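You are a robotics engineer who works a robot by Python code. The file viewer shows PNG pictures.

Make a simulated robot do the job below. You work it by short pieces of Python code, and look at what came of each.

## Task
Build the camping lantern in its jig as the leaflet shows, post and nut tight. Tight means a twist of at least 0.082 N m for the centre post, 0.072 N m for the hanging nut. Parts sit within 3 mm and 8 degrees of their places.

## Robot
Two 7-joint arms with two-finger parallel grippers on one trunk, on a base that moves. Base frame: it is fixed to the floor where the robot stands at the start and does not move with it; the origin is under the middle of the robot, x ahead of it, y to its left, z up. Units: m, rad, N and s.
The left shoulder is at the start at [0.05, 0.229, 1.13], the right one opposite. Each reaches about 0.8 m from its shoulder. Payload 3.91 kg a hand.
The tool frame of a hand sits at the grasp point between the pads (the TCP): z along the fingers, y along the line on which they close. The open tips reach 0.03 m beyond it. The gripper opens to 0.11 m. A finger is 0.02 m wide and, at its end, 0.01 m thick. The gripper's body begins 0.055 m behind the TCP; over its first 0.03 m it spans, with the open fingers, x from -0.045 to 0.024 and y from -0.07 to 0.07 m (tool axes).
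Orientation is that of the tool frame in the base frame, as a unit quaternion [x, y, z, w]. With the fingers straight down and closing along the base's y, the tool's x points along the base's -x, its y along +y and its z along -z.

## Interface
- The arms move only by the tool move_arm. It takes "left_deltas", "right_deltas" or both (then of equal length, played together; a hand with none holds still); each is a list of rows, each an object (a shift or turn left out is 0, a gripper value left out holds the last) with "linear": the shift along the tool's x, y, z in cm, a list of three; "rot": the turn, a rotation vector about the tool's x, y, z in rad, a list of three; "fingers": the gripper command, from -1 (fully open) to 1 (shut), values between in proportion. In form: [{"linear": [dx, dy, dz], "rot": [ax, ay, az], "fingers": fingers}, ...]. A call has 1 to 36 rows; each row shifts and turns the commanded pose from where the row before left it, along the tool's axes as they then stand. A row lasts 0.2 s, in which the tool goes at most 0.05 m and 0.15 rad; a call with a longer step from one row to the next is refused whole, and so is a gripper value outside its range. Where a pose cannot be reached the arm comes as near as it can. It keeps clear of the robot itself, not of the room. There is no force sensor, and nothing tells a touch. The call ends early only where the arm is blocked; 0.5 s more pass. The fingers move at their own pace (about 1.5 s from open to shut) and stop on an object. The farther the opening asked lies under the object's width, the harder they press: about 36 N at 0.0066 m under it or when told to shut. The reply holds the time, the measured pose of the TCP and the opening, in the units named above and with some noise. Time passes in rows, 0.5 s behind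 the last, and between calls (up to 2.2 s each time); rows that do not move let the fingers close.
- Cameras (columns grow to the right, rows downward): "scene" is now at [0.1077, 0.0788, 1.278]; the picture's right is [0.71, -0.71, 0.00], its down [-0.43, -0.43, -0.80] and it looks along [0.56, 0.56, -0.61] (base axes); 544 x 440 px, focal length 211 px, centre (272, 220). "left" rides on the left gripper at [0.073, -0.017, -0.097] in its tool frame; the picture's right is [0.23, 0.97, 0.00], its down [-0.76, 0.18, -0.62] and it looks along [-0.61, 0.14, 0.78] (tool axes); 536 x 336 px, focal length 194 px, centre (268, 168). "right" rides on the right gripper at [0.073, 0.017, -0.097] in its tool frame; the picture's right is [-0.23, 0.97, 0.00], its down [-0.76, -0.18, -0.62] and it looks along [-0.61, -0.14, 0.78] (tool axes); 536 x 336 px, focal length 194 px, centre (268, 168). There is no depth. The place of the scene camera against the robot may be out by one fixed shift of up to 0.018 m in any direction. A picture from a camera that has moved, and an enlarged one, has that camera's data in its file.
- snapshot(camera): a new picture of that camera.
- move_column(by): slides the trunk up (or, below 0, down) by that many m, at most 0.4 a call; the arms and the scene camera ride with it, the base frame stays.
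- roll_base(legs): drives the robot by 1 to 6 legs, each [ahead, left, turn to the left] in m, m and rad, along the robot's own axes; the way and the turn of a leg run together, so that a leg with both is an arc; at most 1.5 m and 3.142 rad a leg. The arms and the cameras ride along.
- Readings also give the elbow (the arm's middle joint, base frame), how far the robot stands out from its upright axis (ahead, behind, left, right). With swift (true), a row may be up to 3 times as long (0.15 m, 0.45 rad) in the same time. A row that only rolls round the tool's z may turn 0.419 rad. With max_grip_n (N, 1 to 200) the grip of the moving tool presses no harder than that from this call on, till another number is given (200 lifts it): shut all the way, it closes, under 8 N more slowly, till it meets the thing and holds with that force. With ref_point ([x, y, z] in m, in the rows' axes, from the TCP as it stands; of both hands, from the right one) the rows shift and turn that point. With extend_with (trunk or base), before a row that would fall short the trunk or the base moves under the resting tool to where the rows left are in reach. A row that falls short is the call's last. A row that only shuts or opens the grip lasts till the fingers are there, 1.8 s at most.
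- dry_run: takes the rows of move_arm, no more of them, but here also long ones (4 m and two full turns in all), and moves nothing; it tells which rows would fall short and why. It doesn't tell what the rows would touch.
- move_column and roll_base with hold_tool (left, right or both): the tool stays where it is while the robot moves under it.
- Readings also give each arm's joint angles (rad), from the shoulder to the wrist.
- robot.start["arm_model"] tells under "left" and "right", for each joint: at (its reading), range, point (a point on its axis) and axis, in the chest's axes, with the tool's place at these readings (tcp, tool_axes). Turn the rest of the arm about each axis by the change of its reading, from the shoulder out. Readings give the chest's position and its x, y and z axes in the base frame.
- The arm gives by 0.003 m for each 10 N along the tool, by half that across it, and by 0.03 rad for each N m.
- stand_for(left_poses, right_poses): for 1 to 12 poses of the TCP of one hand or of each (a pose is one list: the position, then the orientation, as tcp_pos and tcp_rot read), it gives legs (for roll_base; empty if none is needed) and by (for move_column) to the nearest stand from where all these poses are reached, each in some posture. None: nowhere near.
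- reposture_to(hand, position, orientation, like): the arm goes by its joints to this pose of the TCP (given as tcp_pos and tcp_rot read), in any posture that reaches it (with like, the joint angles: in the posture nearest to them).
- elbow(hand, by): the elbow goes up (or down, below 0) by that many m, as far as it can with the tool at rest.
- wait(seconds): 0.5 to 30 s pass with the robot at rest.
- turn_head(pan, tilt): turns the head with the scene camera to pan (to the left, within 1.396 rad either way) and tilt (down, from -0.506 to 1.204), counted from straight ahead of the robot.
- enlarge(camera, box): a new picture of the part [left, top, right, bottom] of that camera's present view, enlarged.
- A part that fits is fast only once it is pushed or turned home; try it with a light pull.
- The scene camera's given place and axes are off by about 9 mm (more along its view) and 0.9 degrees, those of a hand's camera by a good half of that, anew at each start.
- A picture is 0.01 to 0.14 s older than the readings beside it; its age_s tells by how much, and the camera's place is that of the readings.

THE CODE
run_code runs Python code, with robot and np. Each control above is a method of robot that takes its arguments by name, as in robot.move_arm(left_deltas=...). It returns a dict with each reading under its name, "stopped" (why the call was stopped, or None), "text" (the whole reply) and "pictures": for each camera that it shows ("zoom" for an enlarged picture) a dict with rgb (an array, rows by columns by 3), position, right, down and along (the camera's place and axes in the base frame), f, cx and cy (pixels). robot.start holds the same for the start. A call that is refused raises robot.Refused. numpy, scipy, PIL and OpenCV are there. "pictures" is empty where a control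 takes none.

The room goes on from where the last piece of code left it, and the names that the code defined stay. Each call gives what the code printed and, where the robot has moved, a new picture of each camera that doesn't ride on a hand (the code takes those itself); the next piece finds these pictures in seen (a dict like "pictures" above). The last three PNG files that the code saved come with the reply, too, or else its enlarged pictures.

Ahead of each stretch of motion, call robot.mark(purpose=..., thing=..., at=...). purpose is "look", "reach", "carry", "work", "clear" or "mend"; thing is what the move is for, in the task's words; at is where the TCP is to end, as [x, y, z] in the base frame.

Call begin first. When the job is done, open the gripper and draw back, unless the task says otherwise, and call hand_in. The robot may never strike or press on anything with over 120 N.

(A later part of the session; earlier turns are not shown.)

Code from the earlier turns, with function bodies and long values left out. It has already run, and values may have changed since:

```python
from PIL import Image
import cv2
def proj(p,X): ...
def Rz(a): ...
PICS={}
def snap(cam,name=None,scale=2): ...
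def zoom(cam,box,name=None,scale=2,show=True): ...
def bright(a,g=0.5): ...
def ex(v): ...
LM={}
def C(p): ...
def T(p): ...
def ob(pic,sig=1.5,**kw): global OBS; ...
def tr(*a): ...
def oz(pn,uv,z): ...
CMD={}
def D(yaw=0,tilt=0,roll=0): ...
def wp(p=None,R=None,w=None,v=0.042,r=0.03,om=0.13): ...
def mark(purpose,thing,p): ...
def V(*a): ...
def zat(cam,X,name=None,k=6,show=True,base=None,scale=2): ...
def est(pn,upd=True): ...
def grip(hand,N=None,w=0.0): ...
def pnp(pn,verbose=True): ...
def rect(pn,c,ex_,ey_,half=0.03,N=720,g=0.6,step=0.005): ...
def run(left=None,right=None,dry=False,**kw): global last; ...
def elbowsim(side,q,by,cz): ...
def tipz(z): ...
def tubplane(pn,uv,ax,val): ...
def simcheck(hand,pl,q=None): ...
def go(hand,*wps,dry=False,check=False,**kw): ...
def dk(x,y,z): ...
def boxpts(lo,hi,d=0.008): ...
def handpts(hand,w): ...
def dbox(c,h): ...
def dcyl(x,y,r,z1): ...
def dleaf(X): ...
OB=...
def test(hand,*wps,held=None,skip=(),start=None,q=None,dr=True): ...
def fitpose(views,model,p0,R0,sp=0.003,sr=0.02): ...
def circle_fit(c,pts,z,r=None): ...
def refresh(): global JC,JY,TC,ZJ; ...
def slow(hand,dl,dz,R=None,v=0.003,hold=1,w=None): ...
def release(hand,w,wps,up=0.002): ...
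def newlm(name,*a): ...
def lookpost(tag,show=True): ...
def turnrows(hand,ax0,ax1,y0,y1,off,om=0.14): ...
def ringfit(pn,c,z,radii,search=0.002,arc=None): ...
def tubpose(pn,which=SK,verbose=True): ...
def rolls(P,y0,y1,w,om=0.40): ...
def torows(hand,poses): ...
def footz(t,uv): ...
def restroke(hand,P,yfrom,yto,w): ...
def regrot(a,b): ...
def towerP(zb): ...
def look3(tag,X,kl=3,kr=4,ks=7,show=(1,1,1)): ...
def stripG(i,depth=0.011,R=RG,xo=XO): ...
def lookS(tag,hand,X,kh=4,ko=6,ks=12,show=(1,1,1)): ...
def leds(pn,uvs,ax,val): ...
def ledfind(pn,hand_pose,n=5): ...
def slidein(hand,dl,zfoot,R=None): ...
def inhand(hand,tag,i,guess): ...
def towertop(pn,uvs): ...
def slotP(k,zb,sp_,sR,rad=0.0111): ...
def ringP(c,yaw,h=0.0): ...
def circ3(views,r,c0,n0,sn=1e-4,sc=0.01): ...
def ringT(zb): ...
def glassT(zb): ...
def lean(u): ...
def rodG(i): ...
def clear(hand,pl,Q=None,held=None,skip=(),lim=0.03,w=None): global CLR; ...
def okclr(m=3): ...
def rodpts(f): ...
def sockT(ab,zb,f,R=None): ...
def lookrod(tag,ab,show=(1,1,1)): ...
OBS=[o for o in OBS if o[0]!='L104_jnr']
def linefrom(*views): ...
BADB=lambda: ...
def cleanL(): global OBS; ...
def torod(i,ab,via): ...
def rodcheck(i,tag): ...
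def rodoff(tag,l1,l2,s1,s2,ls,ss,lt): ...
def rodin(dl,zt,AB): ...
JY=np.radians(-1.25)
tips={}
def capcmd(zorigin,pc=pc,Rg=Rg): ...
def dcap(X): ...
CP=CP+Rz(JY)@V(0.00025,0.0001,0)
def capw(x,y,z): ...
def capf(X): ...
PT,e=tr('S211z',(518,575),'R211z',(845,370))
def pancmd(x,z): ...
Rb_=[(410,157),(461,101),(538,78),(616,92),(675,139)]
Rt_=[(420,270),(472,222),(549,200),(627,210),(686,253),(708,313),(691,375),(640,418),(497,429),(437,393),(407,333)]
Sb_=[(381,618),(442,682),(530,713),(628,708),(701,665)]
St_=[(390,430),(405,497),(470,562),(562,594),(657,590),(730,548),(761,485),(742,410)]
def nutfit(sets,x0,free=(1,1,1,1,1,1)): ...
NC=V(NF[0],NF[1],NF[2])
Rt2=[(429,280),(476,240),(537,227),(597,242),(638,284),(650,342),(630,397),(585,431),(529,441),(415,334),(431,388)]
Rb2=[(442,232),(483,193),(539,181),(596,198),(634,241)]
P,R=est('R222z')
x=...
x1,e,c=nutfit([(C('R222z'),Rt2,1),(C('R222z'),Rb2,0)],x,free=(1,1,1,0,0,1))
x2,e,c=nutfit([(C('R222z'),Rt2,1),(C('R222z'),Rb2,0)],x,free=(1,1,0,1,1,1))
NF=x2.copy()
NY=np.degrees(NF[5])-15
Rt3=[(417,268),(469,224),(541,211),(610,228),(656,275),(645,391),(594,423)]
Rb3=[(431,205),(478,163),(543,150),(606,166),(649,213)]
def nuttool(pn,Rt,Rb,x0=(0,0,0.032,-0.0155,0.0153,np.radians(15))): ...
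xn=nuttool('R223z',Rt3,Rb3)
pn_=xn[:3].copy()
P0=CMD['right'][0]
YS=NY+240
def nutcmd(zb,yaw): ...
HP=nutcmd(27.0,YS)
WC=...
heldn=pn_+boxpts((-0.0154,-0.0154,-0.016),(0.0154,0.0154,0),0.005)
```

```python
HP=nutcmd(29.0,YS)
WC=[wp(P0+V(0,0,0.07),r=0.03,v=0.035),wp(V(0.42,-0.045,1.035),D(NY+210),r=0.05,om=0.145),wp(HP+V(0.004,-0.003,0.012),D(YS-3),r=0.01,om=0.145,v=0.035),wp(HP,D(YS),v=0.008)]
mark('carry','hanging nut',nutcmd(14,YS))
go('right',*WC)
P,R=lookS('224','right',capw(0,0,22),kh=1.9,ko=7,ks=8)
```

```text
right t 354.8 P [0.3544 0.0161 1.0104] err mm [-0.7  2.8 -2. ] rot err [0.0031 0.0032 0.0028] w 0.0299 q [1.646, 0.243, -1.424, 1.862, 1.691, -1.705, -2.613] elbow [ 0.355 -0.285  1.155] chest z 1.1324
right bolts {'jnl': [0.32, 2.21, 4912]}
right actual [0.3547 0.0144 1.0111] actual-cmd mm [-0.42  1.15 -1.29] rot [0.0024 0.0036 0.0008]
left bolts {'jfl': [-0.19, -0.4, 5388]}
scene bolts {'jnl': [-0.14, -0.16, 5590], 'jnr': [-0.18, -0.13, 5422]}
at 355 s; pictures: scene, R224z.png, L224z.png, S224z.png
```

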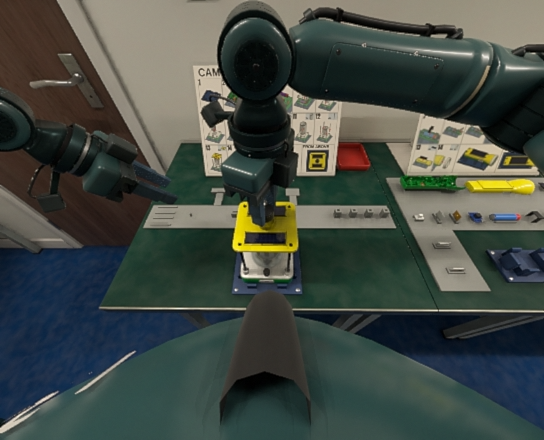

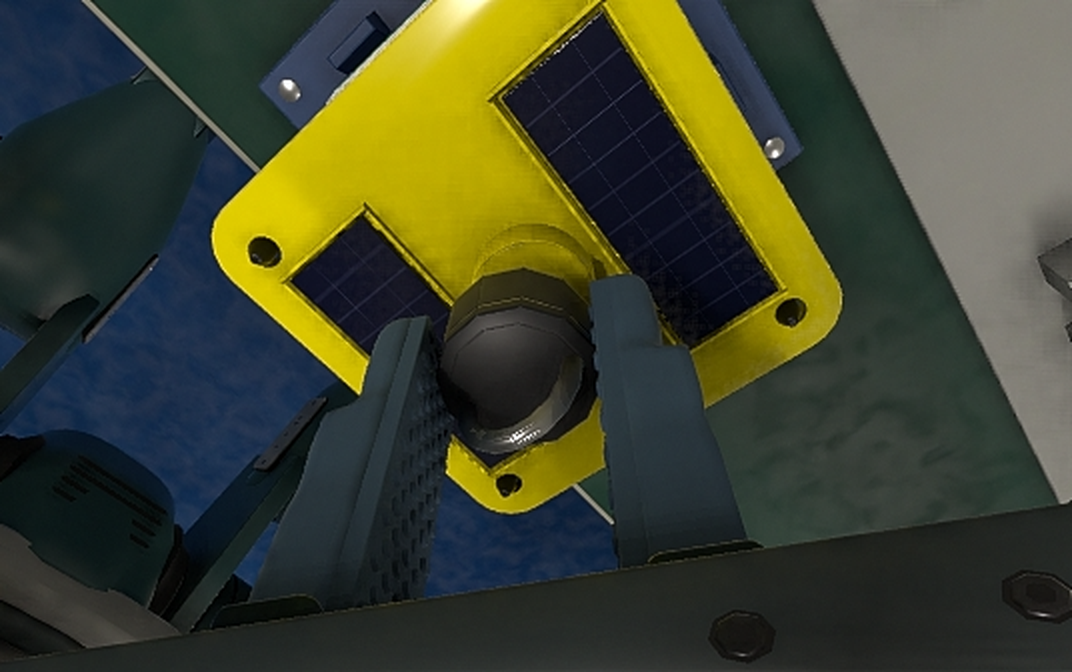

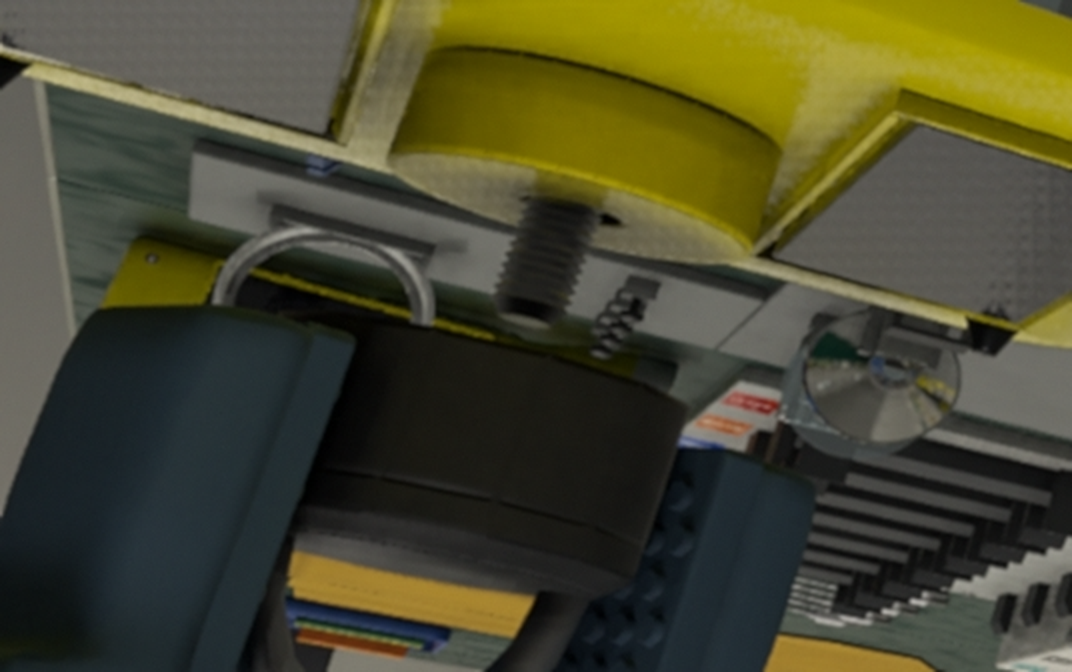

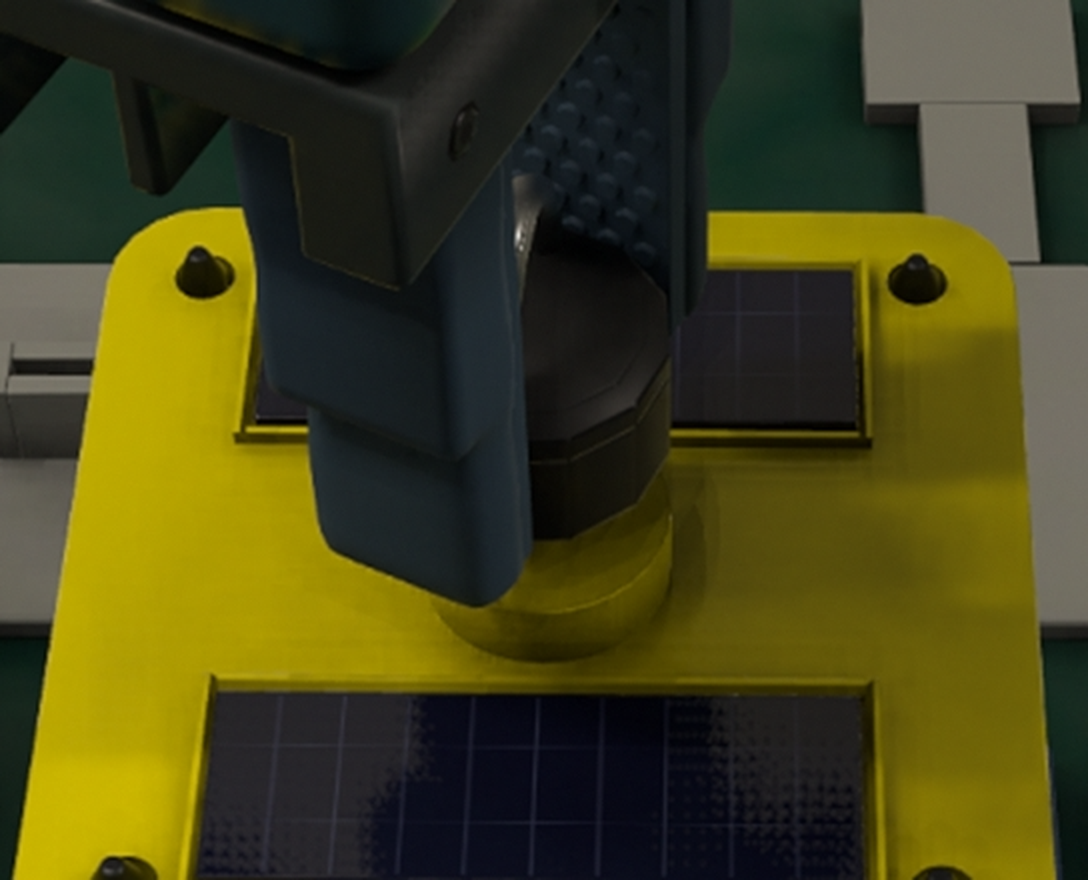

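```python
ob('R224z',2,hnr=(509,485),hnl=(264,251),hfr=(791,312)); pnp('R224z'); P,R=est('R224z')
ob('L224z',2.5,postT=(526,330)); pnp('L224z')
print('hand',capf(P+R@pn_),'post',capf(PT))
ph=np.radians(YS+15)%(np.pi/6)
X=P+R@pn_
x,e,c=nutfit([(C('S224z'),[(567,440),(636,408),(668,355),(667,298),(628,252)],1),(C('S224z'),[(570,537),(637,503),(669,450)],0),(C('L224z'),[(399,321),(519,346),(631,376),(686,404)],0)],[X[0],X[1],X[2],0.0155,0.0153,ph],free=(1,1,1,0,0,1))
print('S+L',capf(x[:3]),np.degrees(x[5]),np.degrees(ph),e)
xn2=nuttool('R224z',[(443,346),(474,317),(520,308),(565,319),(592,350)],[(452,306),(481,277),(522,268),(562,278),(589,306)])
print(capf(oz('S224z',(205,277),CP[2])),capf(oz('S224z',(917,283),CP[2])))
```

```text
pnp ('right', 354.8) 4 pts [-0.0004 -0.0018 -0.0001 -0.0008 -0.      0.0002] max res 0.6
right actual [0.3546 0.0144 1.011 ] actual-cmd mm [-0.55  1.17 -1.4 ] rot [0.0024 0.0034 0.0007]
pnp ('left', 354.8) 2 pts [ 0.0003 -0.0006 -0.0012  0.0004 -0.0008 -0.0001] max res 1.2
hand [-1.23  1.75 27.6 ] post [-0.55  0.52 20.2 ]
S+L [-2.33  1.33 24.86] 23.271186396896177 18.299780280683773 11.0
nut in tool mm [ 0.45  0.18 29.89] vertex deg 13.89 res 6.4
[42.55 42.84  0.  ] [ 42.81 -42.86   0.  ]
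at 355 s; pictures: none, as the robot has not moved
```

```python
def nutover(pn,X,ph,r=0.0153,h=0.0155,g=0.5,name='a.png',extra=()):
    c=C(pn); H,Wd=c['rgb'].shape[:2]; im=np.array(Image.fromarray(bright(c['rgb'],g)).resize((Wd*2,H*2),Image.BICUBIC))
    a=ph+np.arange(12)*np.pi/6
    for z,col in ((0,(255,0,0)),(h,(0,255,0))):
        for u in proj(c,np.stack([X[0]+r*np.cos(a),X[1]+r*np.sin(a),np.full(12,X[2]+z)],1))*2: cv2.circle(im,(int(round(u[0]-0.5)),int(round(u[1]-0.5))),2,col,-1)
    for Y in extra:
        u=proj(c,Y)*2; cv2.drawMarker(im,(int(u[0]),int(u[1])),(0,255,255),cv2.MARKER_CROSS,9,1)
    Image.fromarray(im).save(name)
th=np.arange(12)*np.pi/6
ring=[capw(14*np.cos(t),14*np.sin(t),z) for t in th for z in (0,10.1)]
nutover('L224z',X,ph,name='a.png',extra=[PT]+ring); nutover('S224z',X,ph,name='b.png',extra=[PT]); nutover('R224z',X,ph,name='c.png',extra=ring)
```

```text
at 355 s; pictures: a.png, b.png, c.png
```

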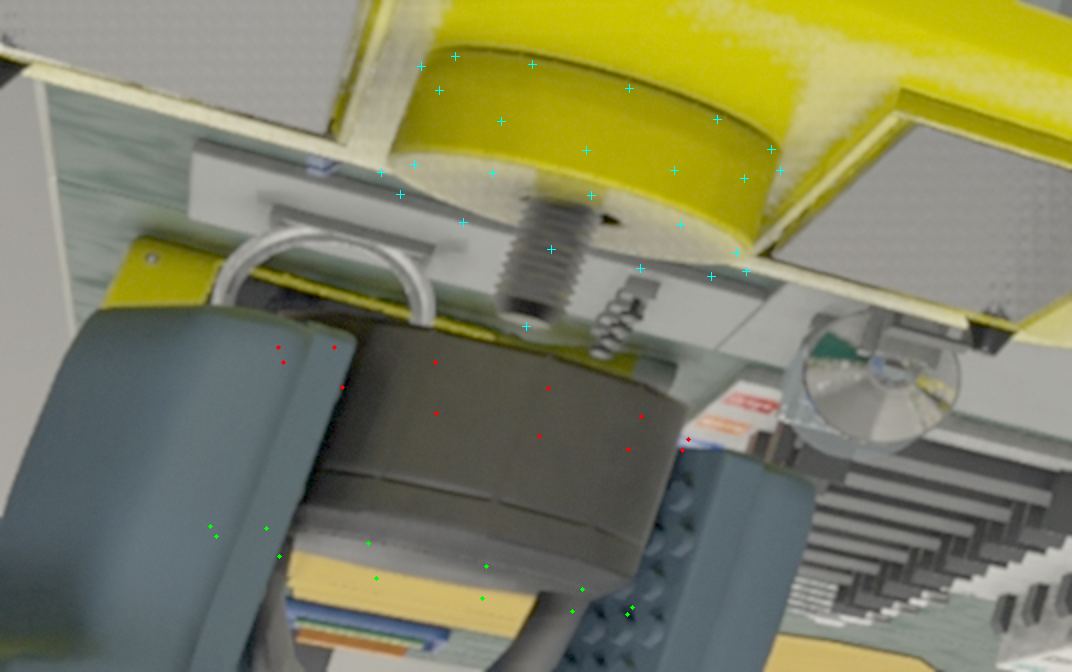

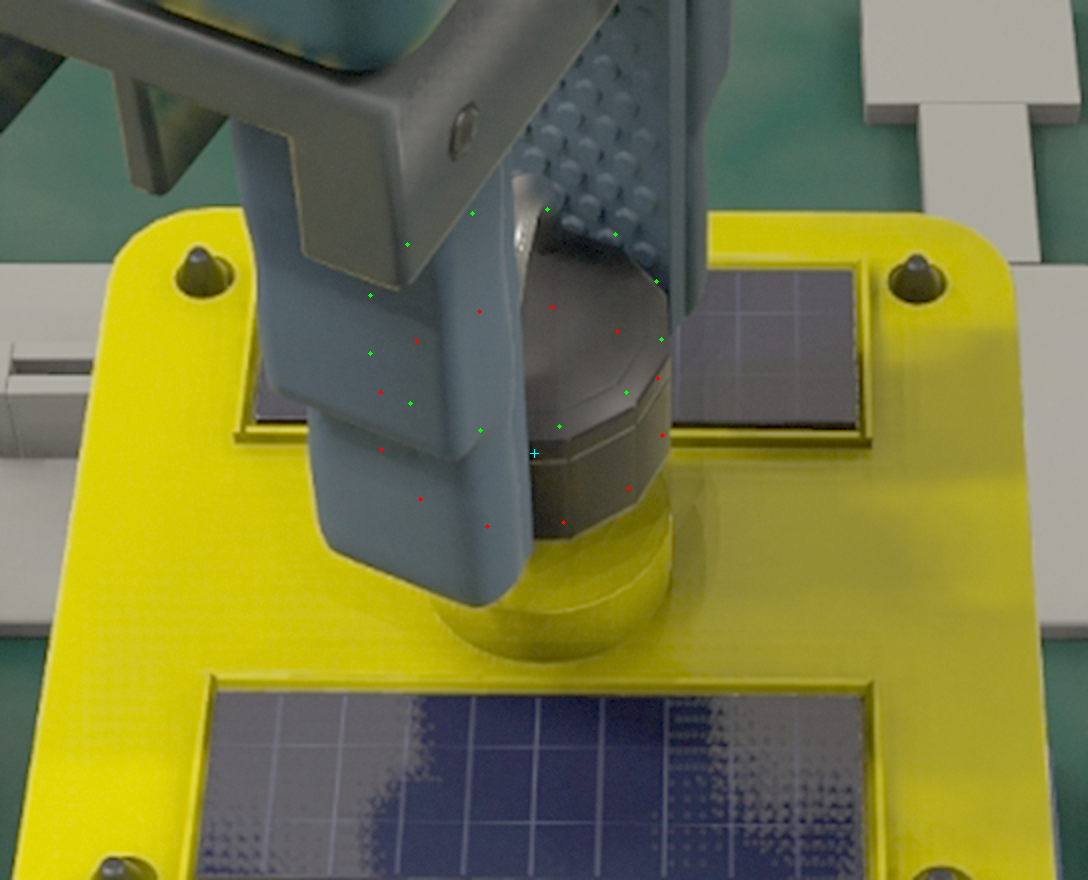

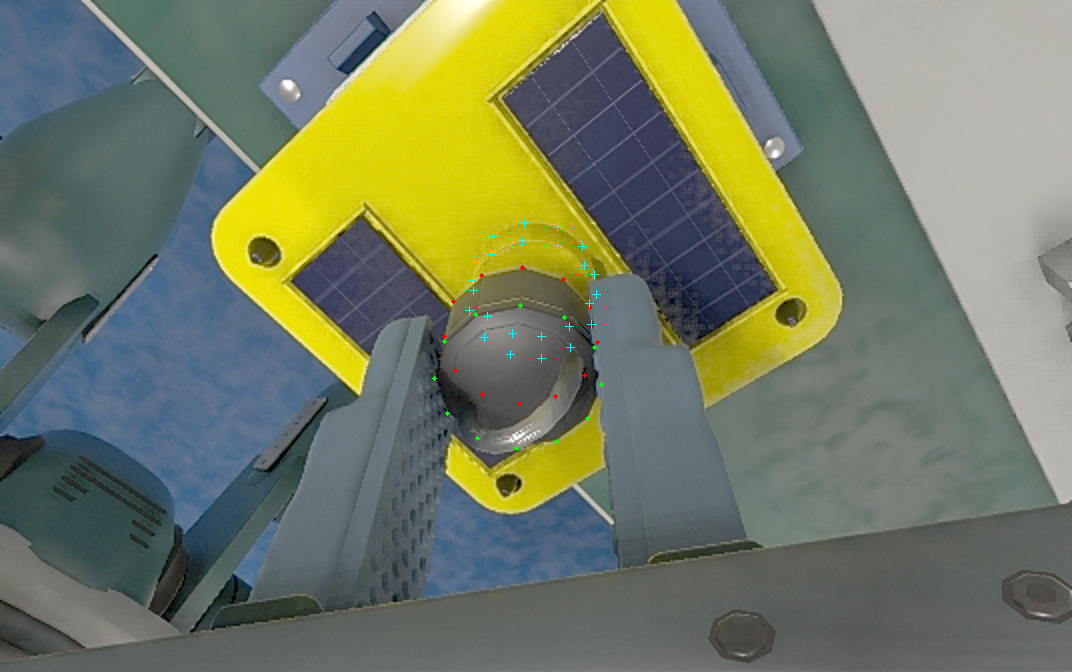

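```python
zat('left',capw(0,0,10),'L224c',k=3.4)
for k,(s,r) in {'tfl':((197,252),(320,457)),'tfr':((918,259),(215,354))}.items(): print(k,tr('S224z',s,'R222c',r))
zat('scene',capw(0,0,5),'S224c',k=6)
```

```text
tfl (array([0.4002, 0.0555, 0.9566]), 0.27)
tfr (array([ 0.3974, -0.0306,  0.9575]), 0.1)
at 355 s; pictures: L224c.png, S224c.png
```

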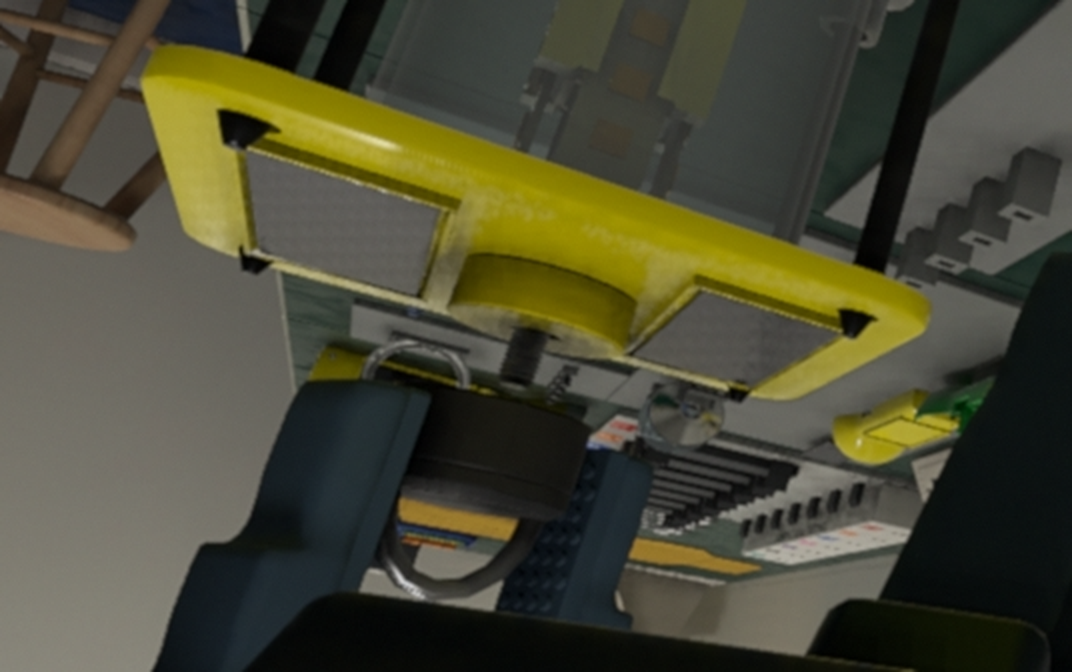

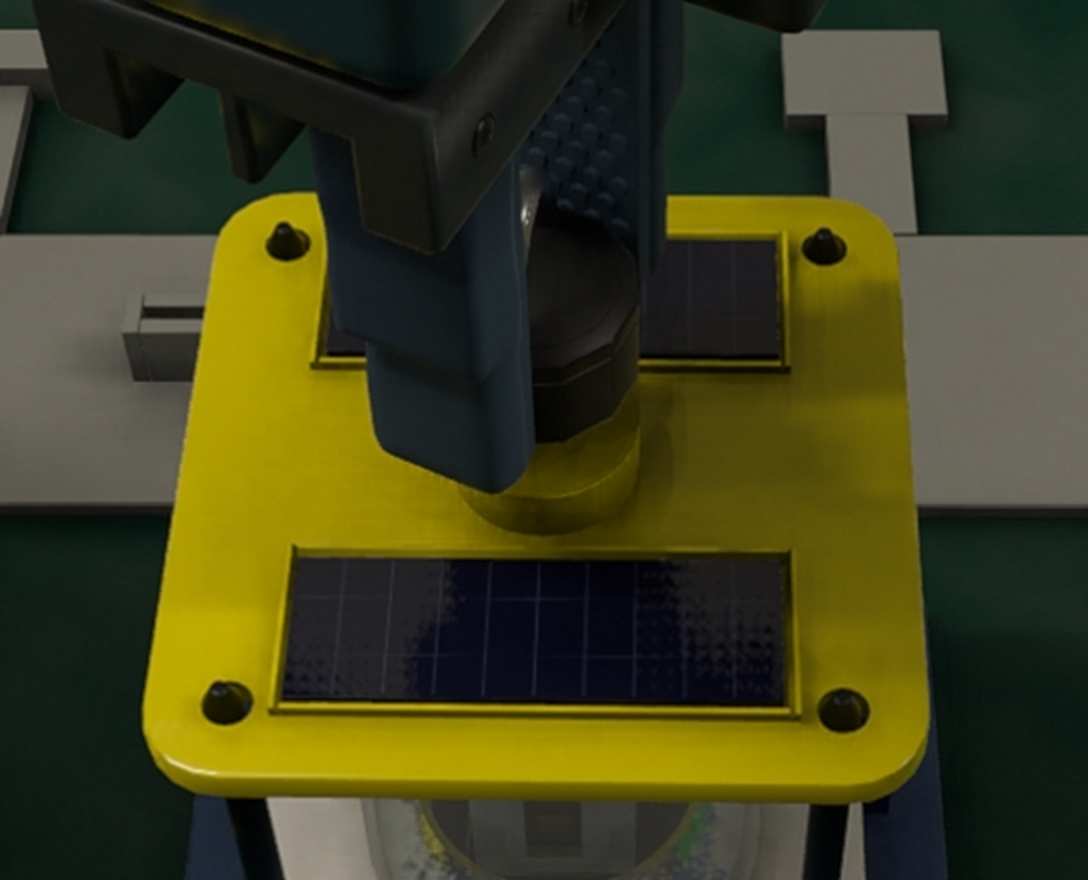

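```python
OBS=[o for o in OBS if not(o[0]=='L224z' and o[1]=='postT')]
for k in('fl','fr','nl','nr'): LM['t'+k]=tips[k]
LM['fFnl']=capw(17.2,36.8,0); LM['fNfl0']=capw(-17.2,36.8,0)
ob('L224c',2,tnl=(236,146),tnr=(251,271),tfl=(850,335),tfr=(737,400),fFnl=(696,275),fNfl0=(461,198)); pnp('L224c')
sets=[(C('S224z'),[(567,440),(636,408),(668,355),(667,298),(628,252)],1),(C('S224z'),[(570,537),(637,503),(669,450)],0),(C('L224z'),[(686,404)],0),
 (C('R224z'),[(443,346),(474,317),(520,308),(565,319),(592,350)],1),(C('R224z'),[(452,306),(481,277),(522,268),(562,278),(589,306)],0)]
x,e,c=nutfit(sets,[X[0],X[1],X[2]-0.002,0.0155,0.0153,ph]);print(capf(x[:3]),x[3:5],np.degrees(x[5]),e)
print('in tool',R.T@(x[:3]-P)*1000)
nutover('L224z',x[:3],x[5],r=x[4],h=x[3],name='a.png',extra=[PT]+ring); nutover('S224z',x[:3],x[5],r=x[4],h=x[3],name='b.png',extra=[PT])
```

```text
pnp ('left', 354.8) 7 pts [ 0.0006 -0.0002 -0.0003  0.      0.0005  0.0005] max res 1.1
[-2.04  0.89 25.65] [0.0163 0.0154] 19.116105935501654 7.0
in tool [-0.7615 -0.22   32.6732]
at 355 s; pictures: a.png, b.png
```

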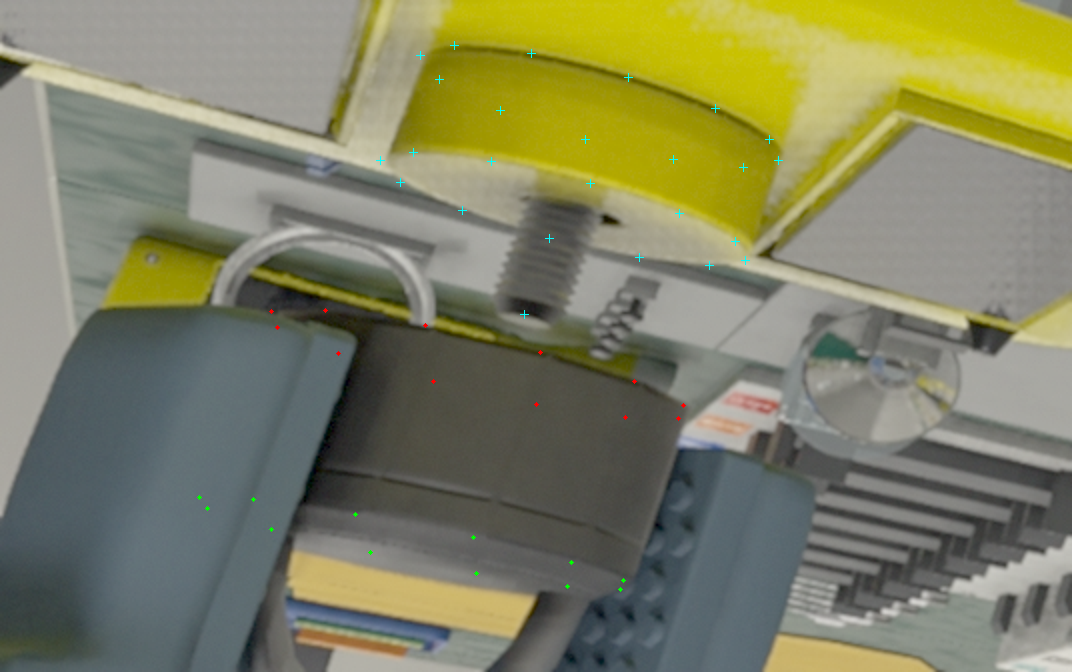

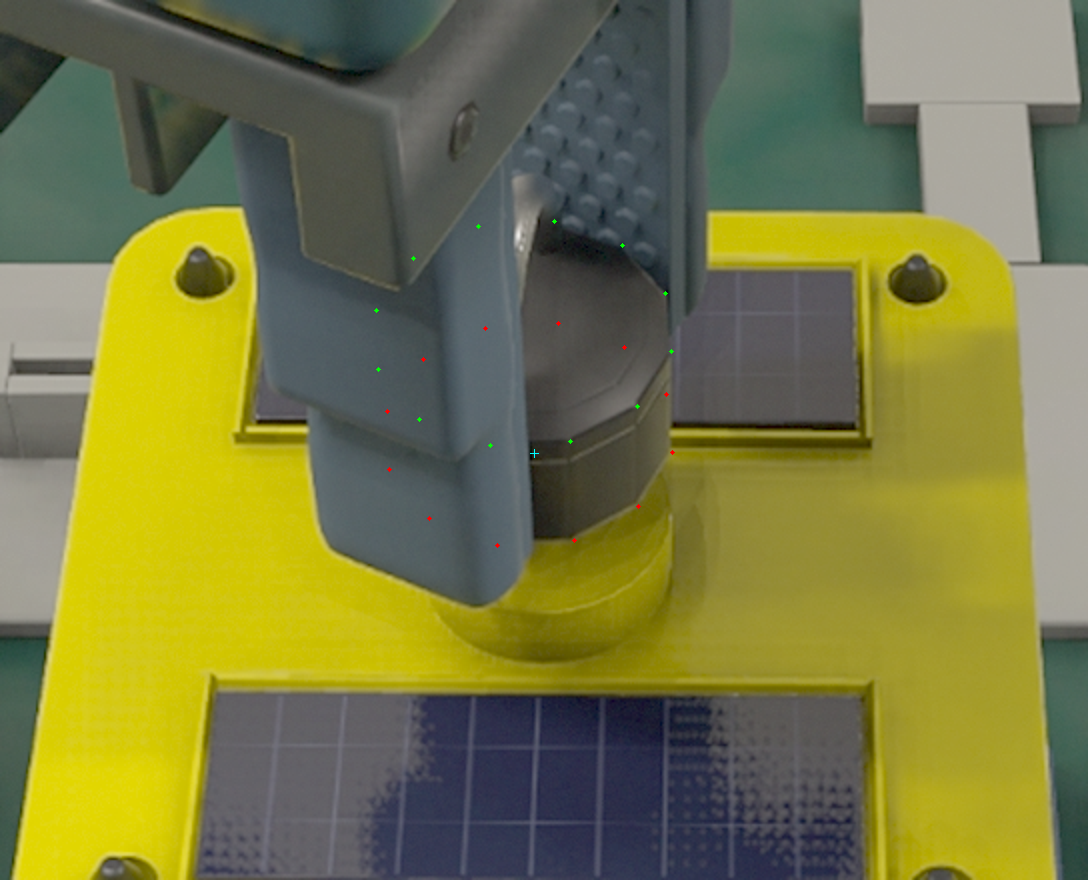

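```python
pn_=V(-0.0007,-0.0001,0.0327); NH,NR=x[3],x[4]
slow('right',(1.2,-0.3),-4.6,R=ex(V(-0.002,-0.003,0))@D(YS))
P,R=lookS('225','right',capw(0,0,22),kh=1.9,ko=7,ks=8)
zat('left',capw(0,0,10),'L225c',k=3.4,show=False)
ob('L225c',2,tnl=(236,146),tnr=(251,271),tfl=(850,335),tfr=(737,400),fFnl=(696,275),fNfl0=(461,198)); pnp('L225c')
```

```text
right t 355.5 P [0.3562 0.0129 1.0072] err mm [-0.2 -0.  -0.6] rot err [0.0051 0.0062 0.0014] w 0.0299 q [1.639, 0.246, -1.429, 1.859, 1.682, -1.702, -2.621] elbow [ 0.356 -0.284  1.154] chest z 1.1324
right bolts {'jnl': [-0.67, 0.24, 4916], 'jfr': [-0.54, -0.08, 5401]}
right actual [0.357  0.0132 1.0074] actual-cmd mm [ 0.62  0.2  -0.35] rot [0.0047 0.0059 0.0015]
left bolts {'jfl': [-0.13, -0.37, 5410]}
scene bolts {'jnl': [-0.04, -0.21, 5609], 'jnr': [-0.06, -0.17, 5374]}
pnp ('left', 355.5) 7 pts [ 0.0002 -0.0002 -0.0001  0.0001  0.0001  0.0001] max res 1.4
at 356 s; pictures: scene, R225z.png, L225z.png, S225z.png
```

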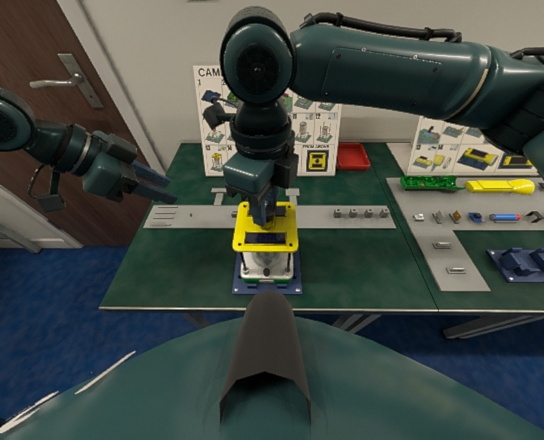

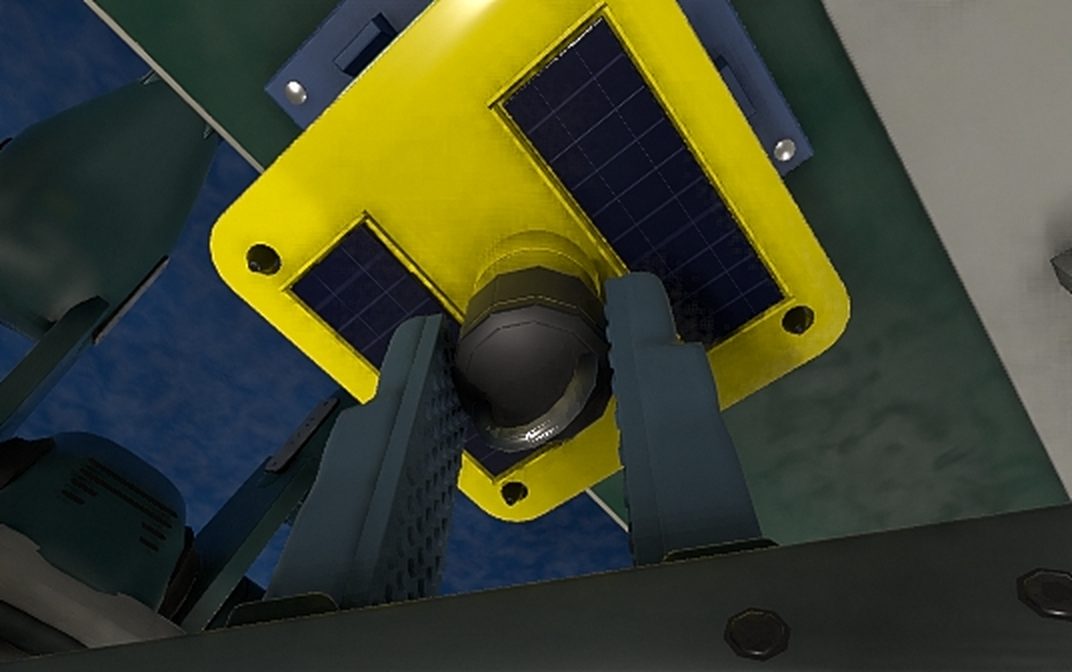

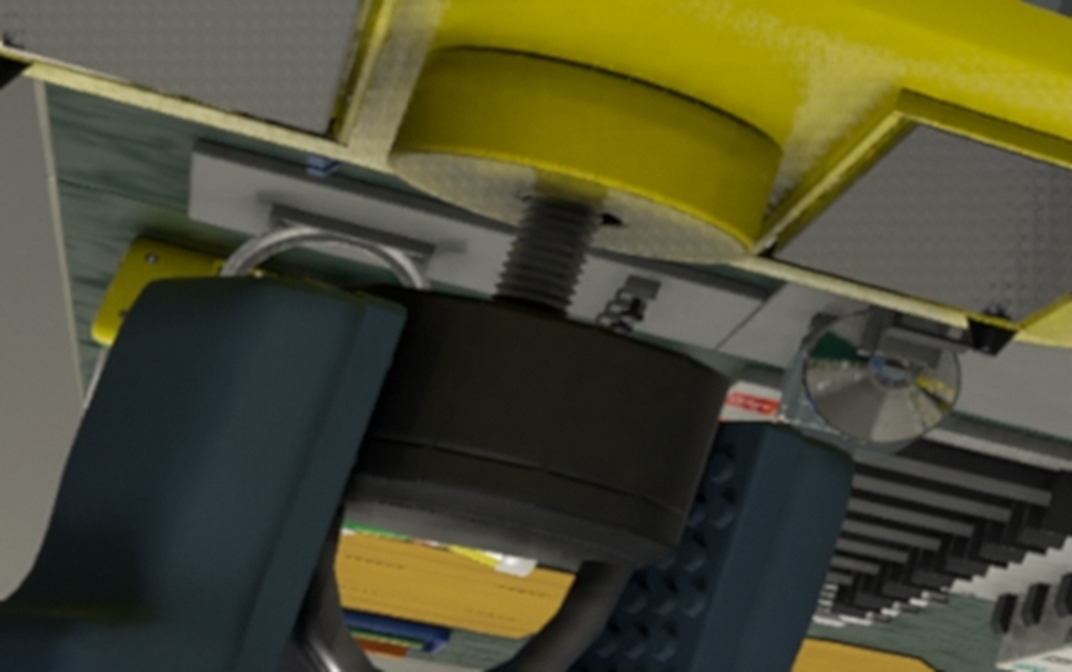

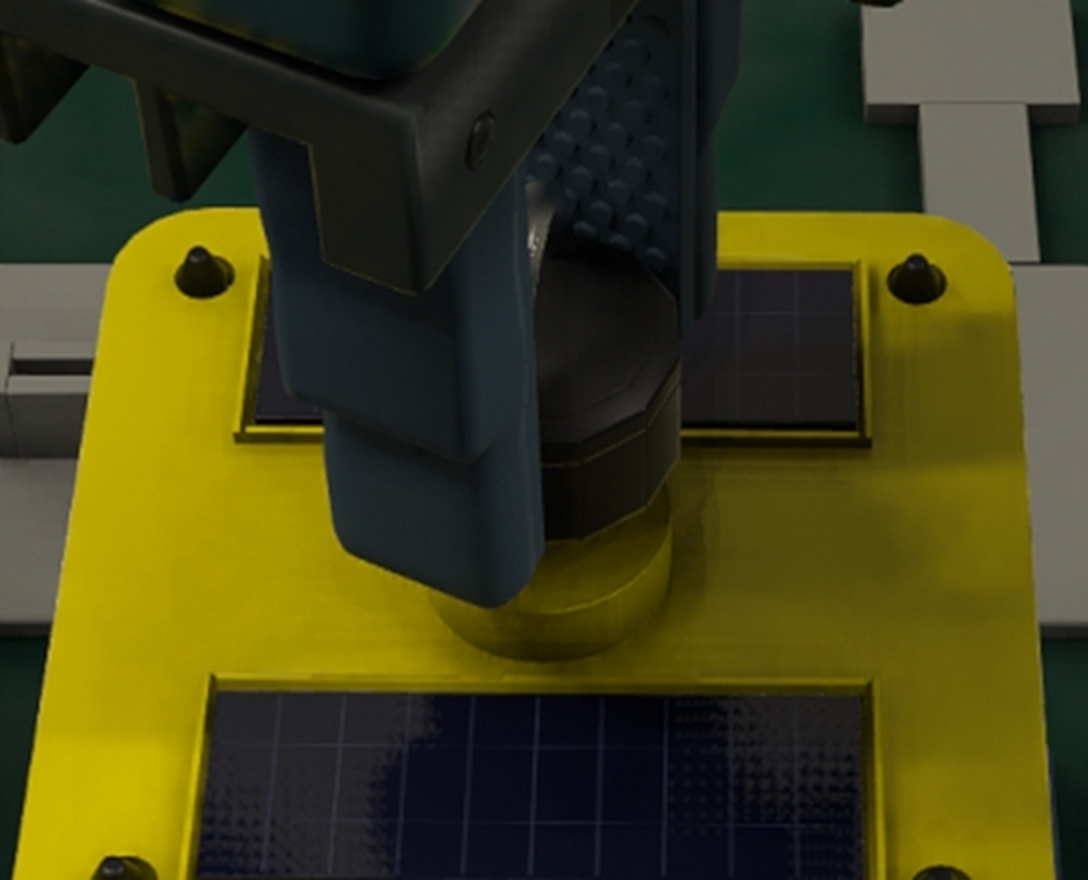

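```python
ob('R225z',2,hnr=(515,493),hnl=(263,259),hfr=(797,321)); pnp('R225z'); P,R=est('R225z')
X=P+R@pn_;print('hand',capf(X))
sets=[(C('S225z'),[(579,443),(647,411),(679,358),(678,301),(639,256)],1),(C('S225z'),[(582,539),(647,506),(680,453)],0),(C('L225z'),[(729,377)],0)]
x,e,c=nutfit(sets,[X[0],X[1],X[2],NH,NR,np.radians(19)],free=(1,1,1,0,0,1));print(capf(x[:3]),np.degrees(x[5]),e,'post',capf(PT))
```

```text
pnp ('right', 355.5) 5 pts [ 0.0005 -0.     -0.0003 -0.0002 -0.0001  0.0001] max res 0.7
right actual [0.357  0.0133 1.0074] actual-cmd mm [ 0.67  0.29 -0.37] rot [0.0045 0.006  0.0014]
hand [ 0.55 -0.22 22.05]
[ 0.39 -0.19 22.3 ] 17.787641742797675 2.4 post [-0.55  0.52 20.2 ]
at 356 s; pictures: none, as the robot has not moved
```

```python
P0,R0=CMD['right']; P1_=P0+V(-0.00085,0.0006,-0.001)
rows=[(P1_,R0,0.0),(P1_,R0,0.0),(P1_+V(0,0,-0.002),R0,0.0),(P1_+V(0,0,-0.004),R0,0.0),(P1_+V(0,0,-0.004),R0,0.0)]
run(right=rows)
def lookN(tag,show=(1,1,1)):
    P,R=lookS(tag,'right',capw(0,0,18),kh=1.9,ko=7,ks=8,show=show)
    return P,R
P,R=lookN('226',(0,1,1))
```

```text
right t 356.7 P [0.3555 0.013  1.0012] err mm [ 0.1 -0.6 -1.6] rot err [0.0058 0.0044 0.0028] w 0.0299 q [1.63, 0.248, -1.435, 1.866, 1.672, -1.695, -2.618] elbow [ 0.353 -0.285  1.153] chest z 1.1324
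right bolts {'jnl': [0.05, 0.08, 4919]}
right actual [0.3561 0.0135 1.0026] actual-cmd mm [ 0.67 -0.1  -0.16] rot [0.0046 0.0055 0.0027]
left bolts {'jfl': [-0.19, -0.36, 5406]}
scene bolts {'jnl': [-0.1, -0.17, 5586], 'jnr': [-0.12, -0.11, 5371]}
at 357 s; pictures: scene, L226z.png, S226z.png
```

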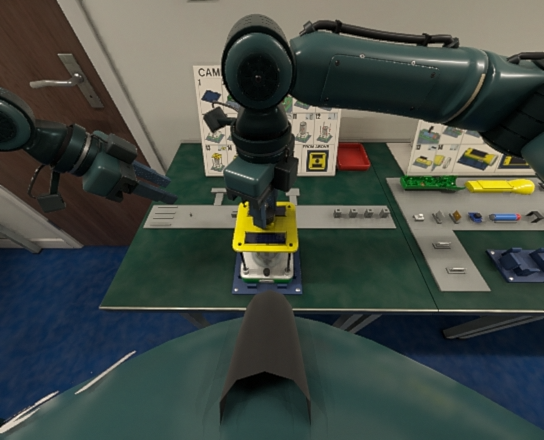

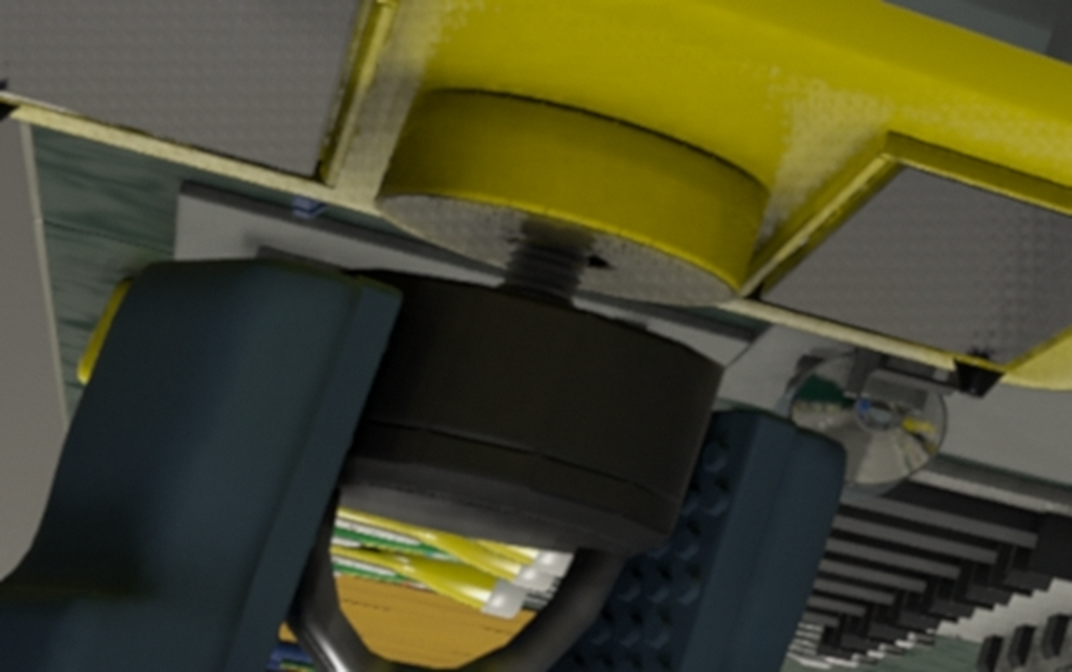

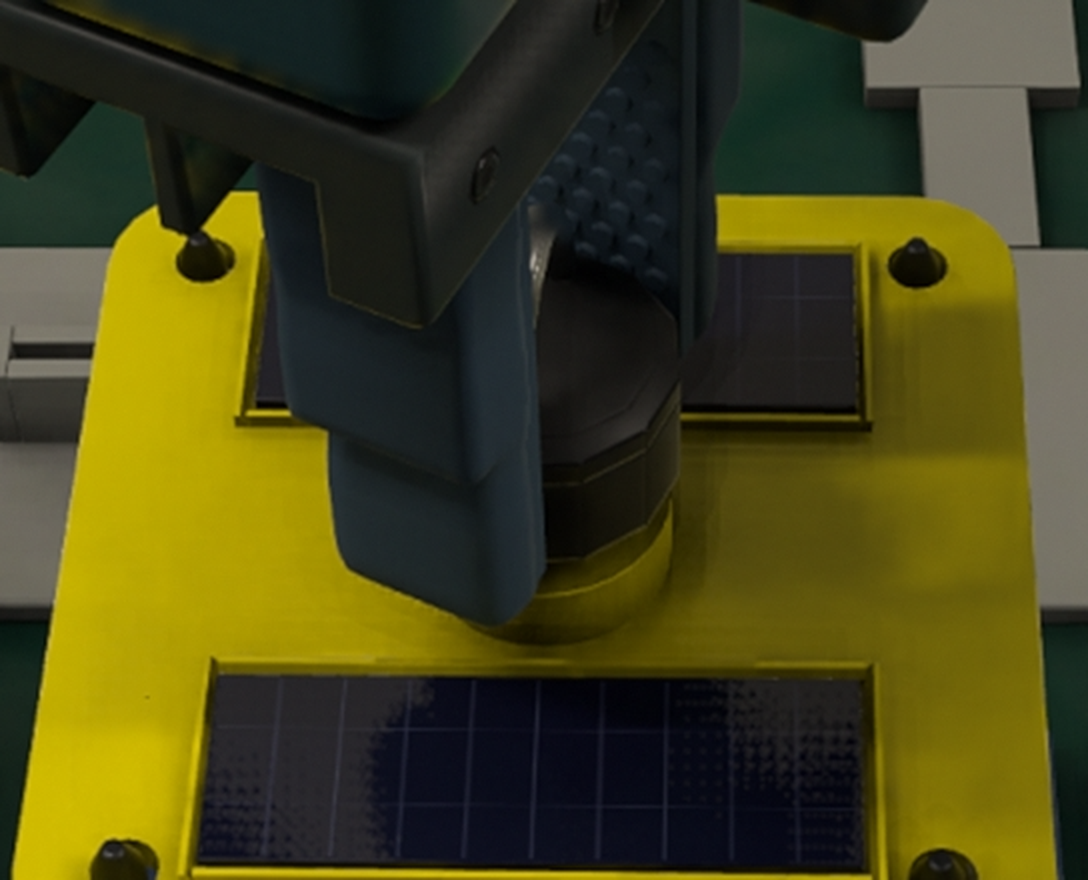

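```python
LREF=C('L225z'); k_=LREF['f']/PICS['L225z']['f']*PICS['L225z']['f']/snap('left')['f']
b0=snap('left'); k_=PICS['L225z']['f']/b0['f']; l_=b0['cx']-PICS['L225z']['cx']/k_; t_=b0['cy']-PICS['L225z']['cy']/k_
LBOX=[l_,t_,l_+536/k_,t_+336/k_]; print(k_,LBOX)
def lookL(tag,g=0.6):
    z=zoom('left',LBOX,'L'+tag+'f',show=False); c=dict(LREF); c['rgb']=z['rgb']
    up=rect(c,capw(-0.55,0.52,16),Rz(JY)@V(-1,0,0),V(0,0,1),half=0.022,N=880,g=g,step=0.005)
    Image.fromarray(up).save('lf.png'); return c
P0,R0=CMD['right']; P1_=P0+V(-0.0003,0.0002,-0.0005)
run(right=[(P1_,R0,0.0),(P1_+V(0,0,-0.002),R0,0.0),(P1_+V(0,0,-0.0045),R0,0.0),(P1_+V(0,0,-0.0045),R0,0.0)])
P,R=lookN('227',(0,0,1)); cL=lookL('227')
```

```text
7.000514668039115 [87.72754006763711, 141.00198500220557, 164.29333921482134, 188.9984561093957]
right t 357.6 P [0.3559 0.0149 0.9974] err mm [ 0.7  1.1 -0.4] rot err [0.0058 0.0044 0.0028] w 0.0301 q [1.621, 0.248, -1.442, 1.873, 1.662, -1.688, -2.615] elbow [ 0.355 -0.285  1.15 ] chest z 1.1324
right bolts {'jnl': [-0.05, 0.8, 4904]}
right actual [0.3552 0.0142 0.9979] actual-cmd mm [0.01 0.39 0.18] rot [0.0043 0.005  0.0009]
left bolts {'jfl': [-0.19, -0.42, 5403]}
scene bolts {'jnl': [-0.17, -0.14, 5562], 'jnr': [-0.2, -0.01, 5428]}
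at 358 s; pictures: scene, S227z.png, lf.png
```

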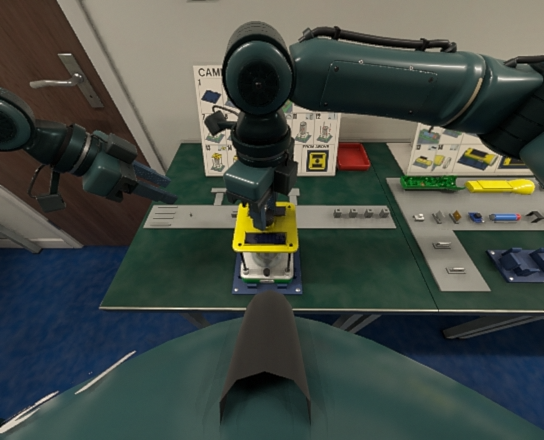

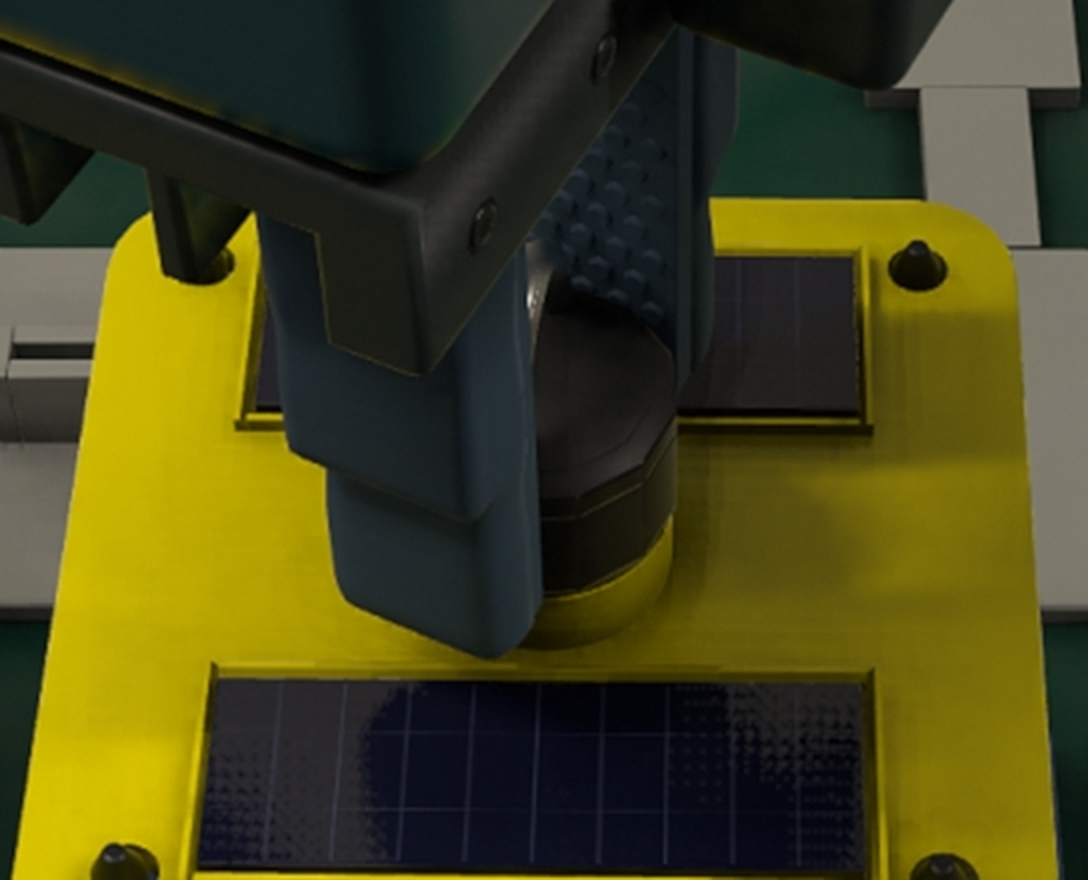

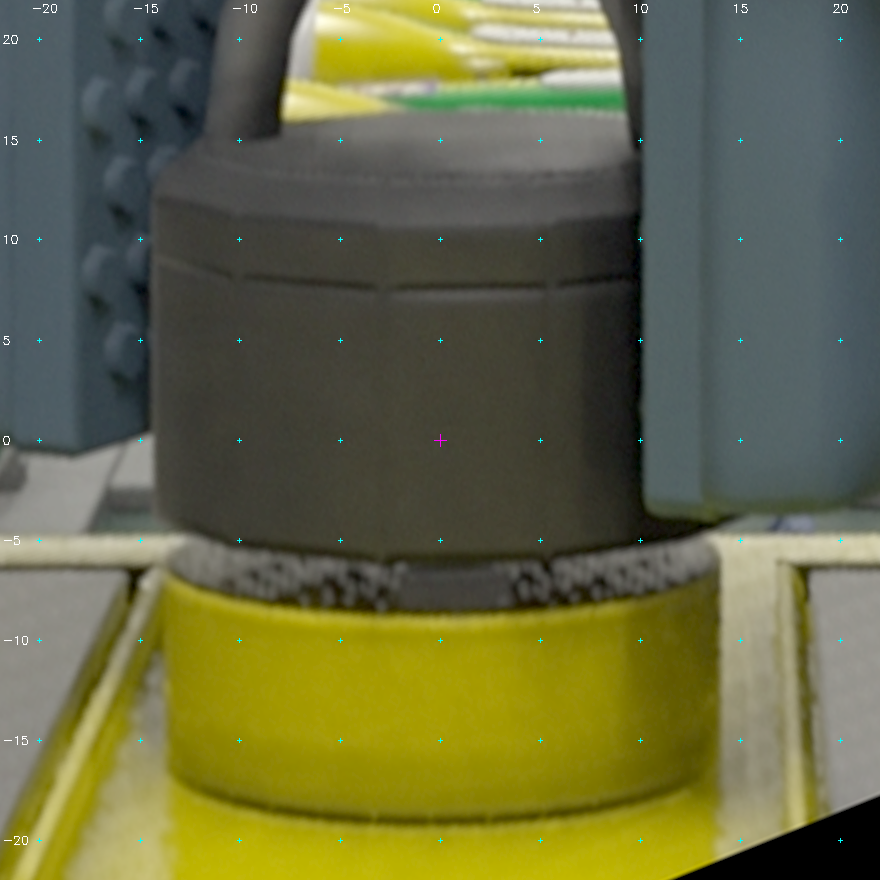

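```python
P0,R0=CMD['right']
RT0=R0@D(YS).T   # small tilt trim of the command
def Dn(y): return RT0@D(y)
ecc=V(pn_[0],pn_[1],0)
AXc=P0+R0@ecc+V(0.0001,-0.0001,0)
N=36; rows=[]
for i in range(1,N+1):
    f=i/N; Ri=Dn(YS-300*f); rows.append((AXc+V(0,0,-0.0012*min(1,i/2)-0.00083*f)-Ri@ecc,Ri,0.0))
q3,e,Q=simcheck('right',rows); clear('right',rows,Q,skip=('post',))
mark('work','hanging nut',rows[-1][0])
run(right=rows)
P,R=lookN('228',(1,0,1)); cL=lookL('228')
```

```text
sim right end [ 1.84  0.25 -1.67  1.88  1.81 -1.47  2.6 ] max q2 0.25 margins [1.13 0.65 0.9  0.63 1.05 0.32 0.41] err 0.0 elbow [ 0.34 -0.29  1.21]
clearance mm: {'glassJ/fing': 17.8, 'capJ/fing': 3.1}
right t 365.2 P [0.3562 0.0135 0.9967] err mm [ 1.6 -0.2  1. ] rot err [0.0005 0.0043 0.0033] w 0.0299 q [1.862, 0.246, -1.681, 1.869, 1.833, -1.457, 2.581] elbow [ 0.342 -0.283  1.216] chest z 1.1302
right bolts {'jfl': [0.99, -0.25, 5026]}
right actual [0.3547 0.0146 0.9967] actual-cmd mm [0.09 0.89 0.93] rot [-0.0004  0.0033  0.001 ]
left bolts {'jfl': [-0.21, -0.29, 5435]}
scene bolts {'jnl': [-0.16, -0.12, 5600], 'jnr': [-0.21, -0.03, 5406]}
at 365 s; pictures: scene, R228z.png, S228z.png, lf.png
```

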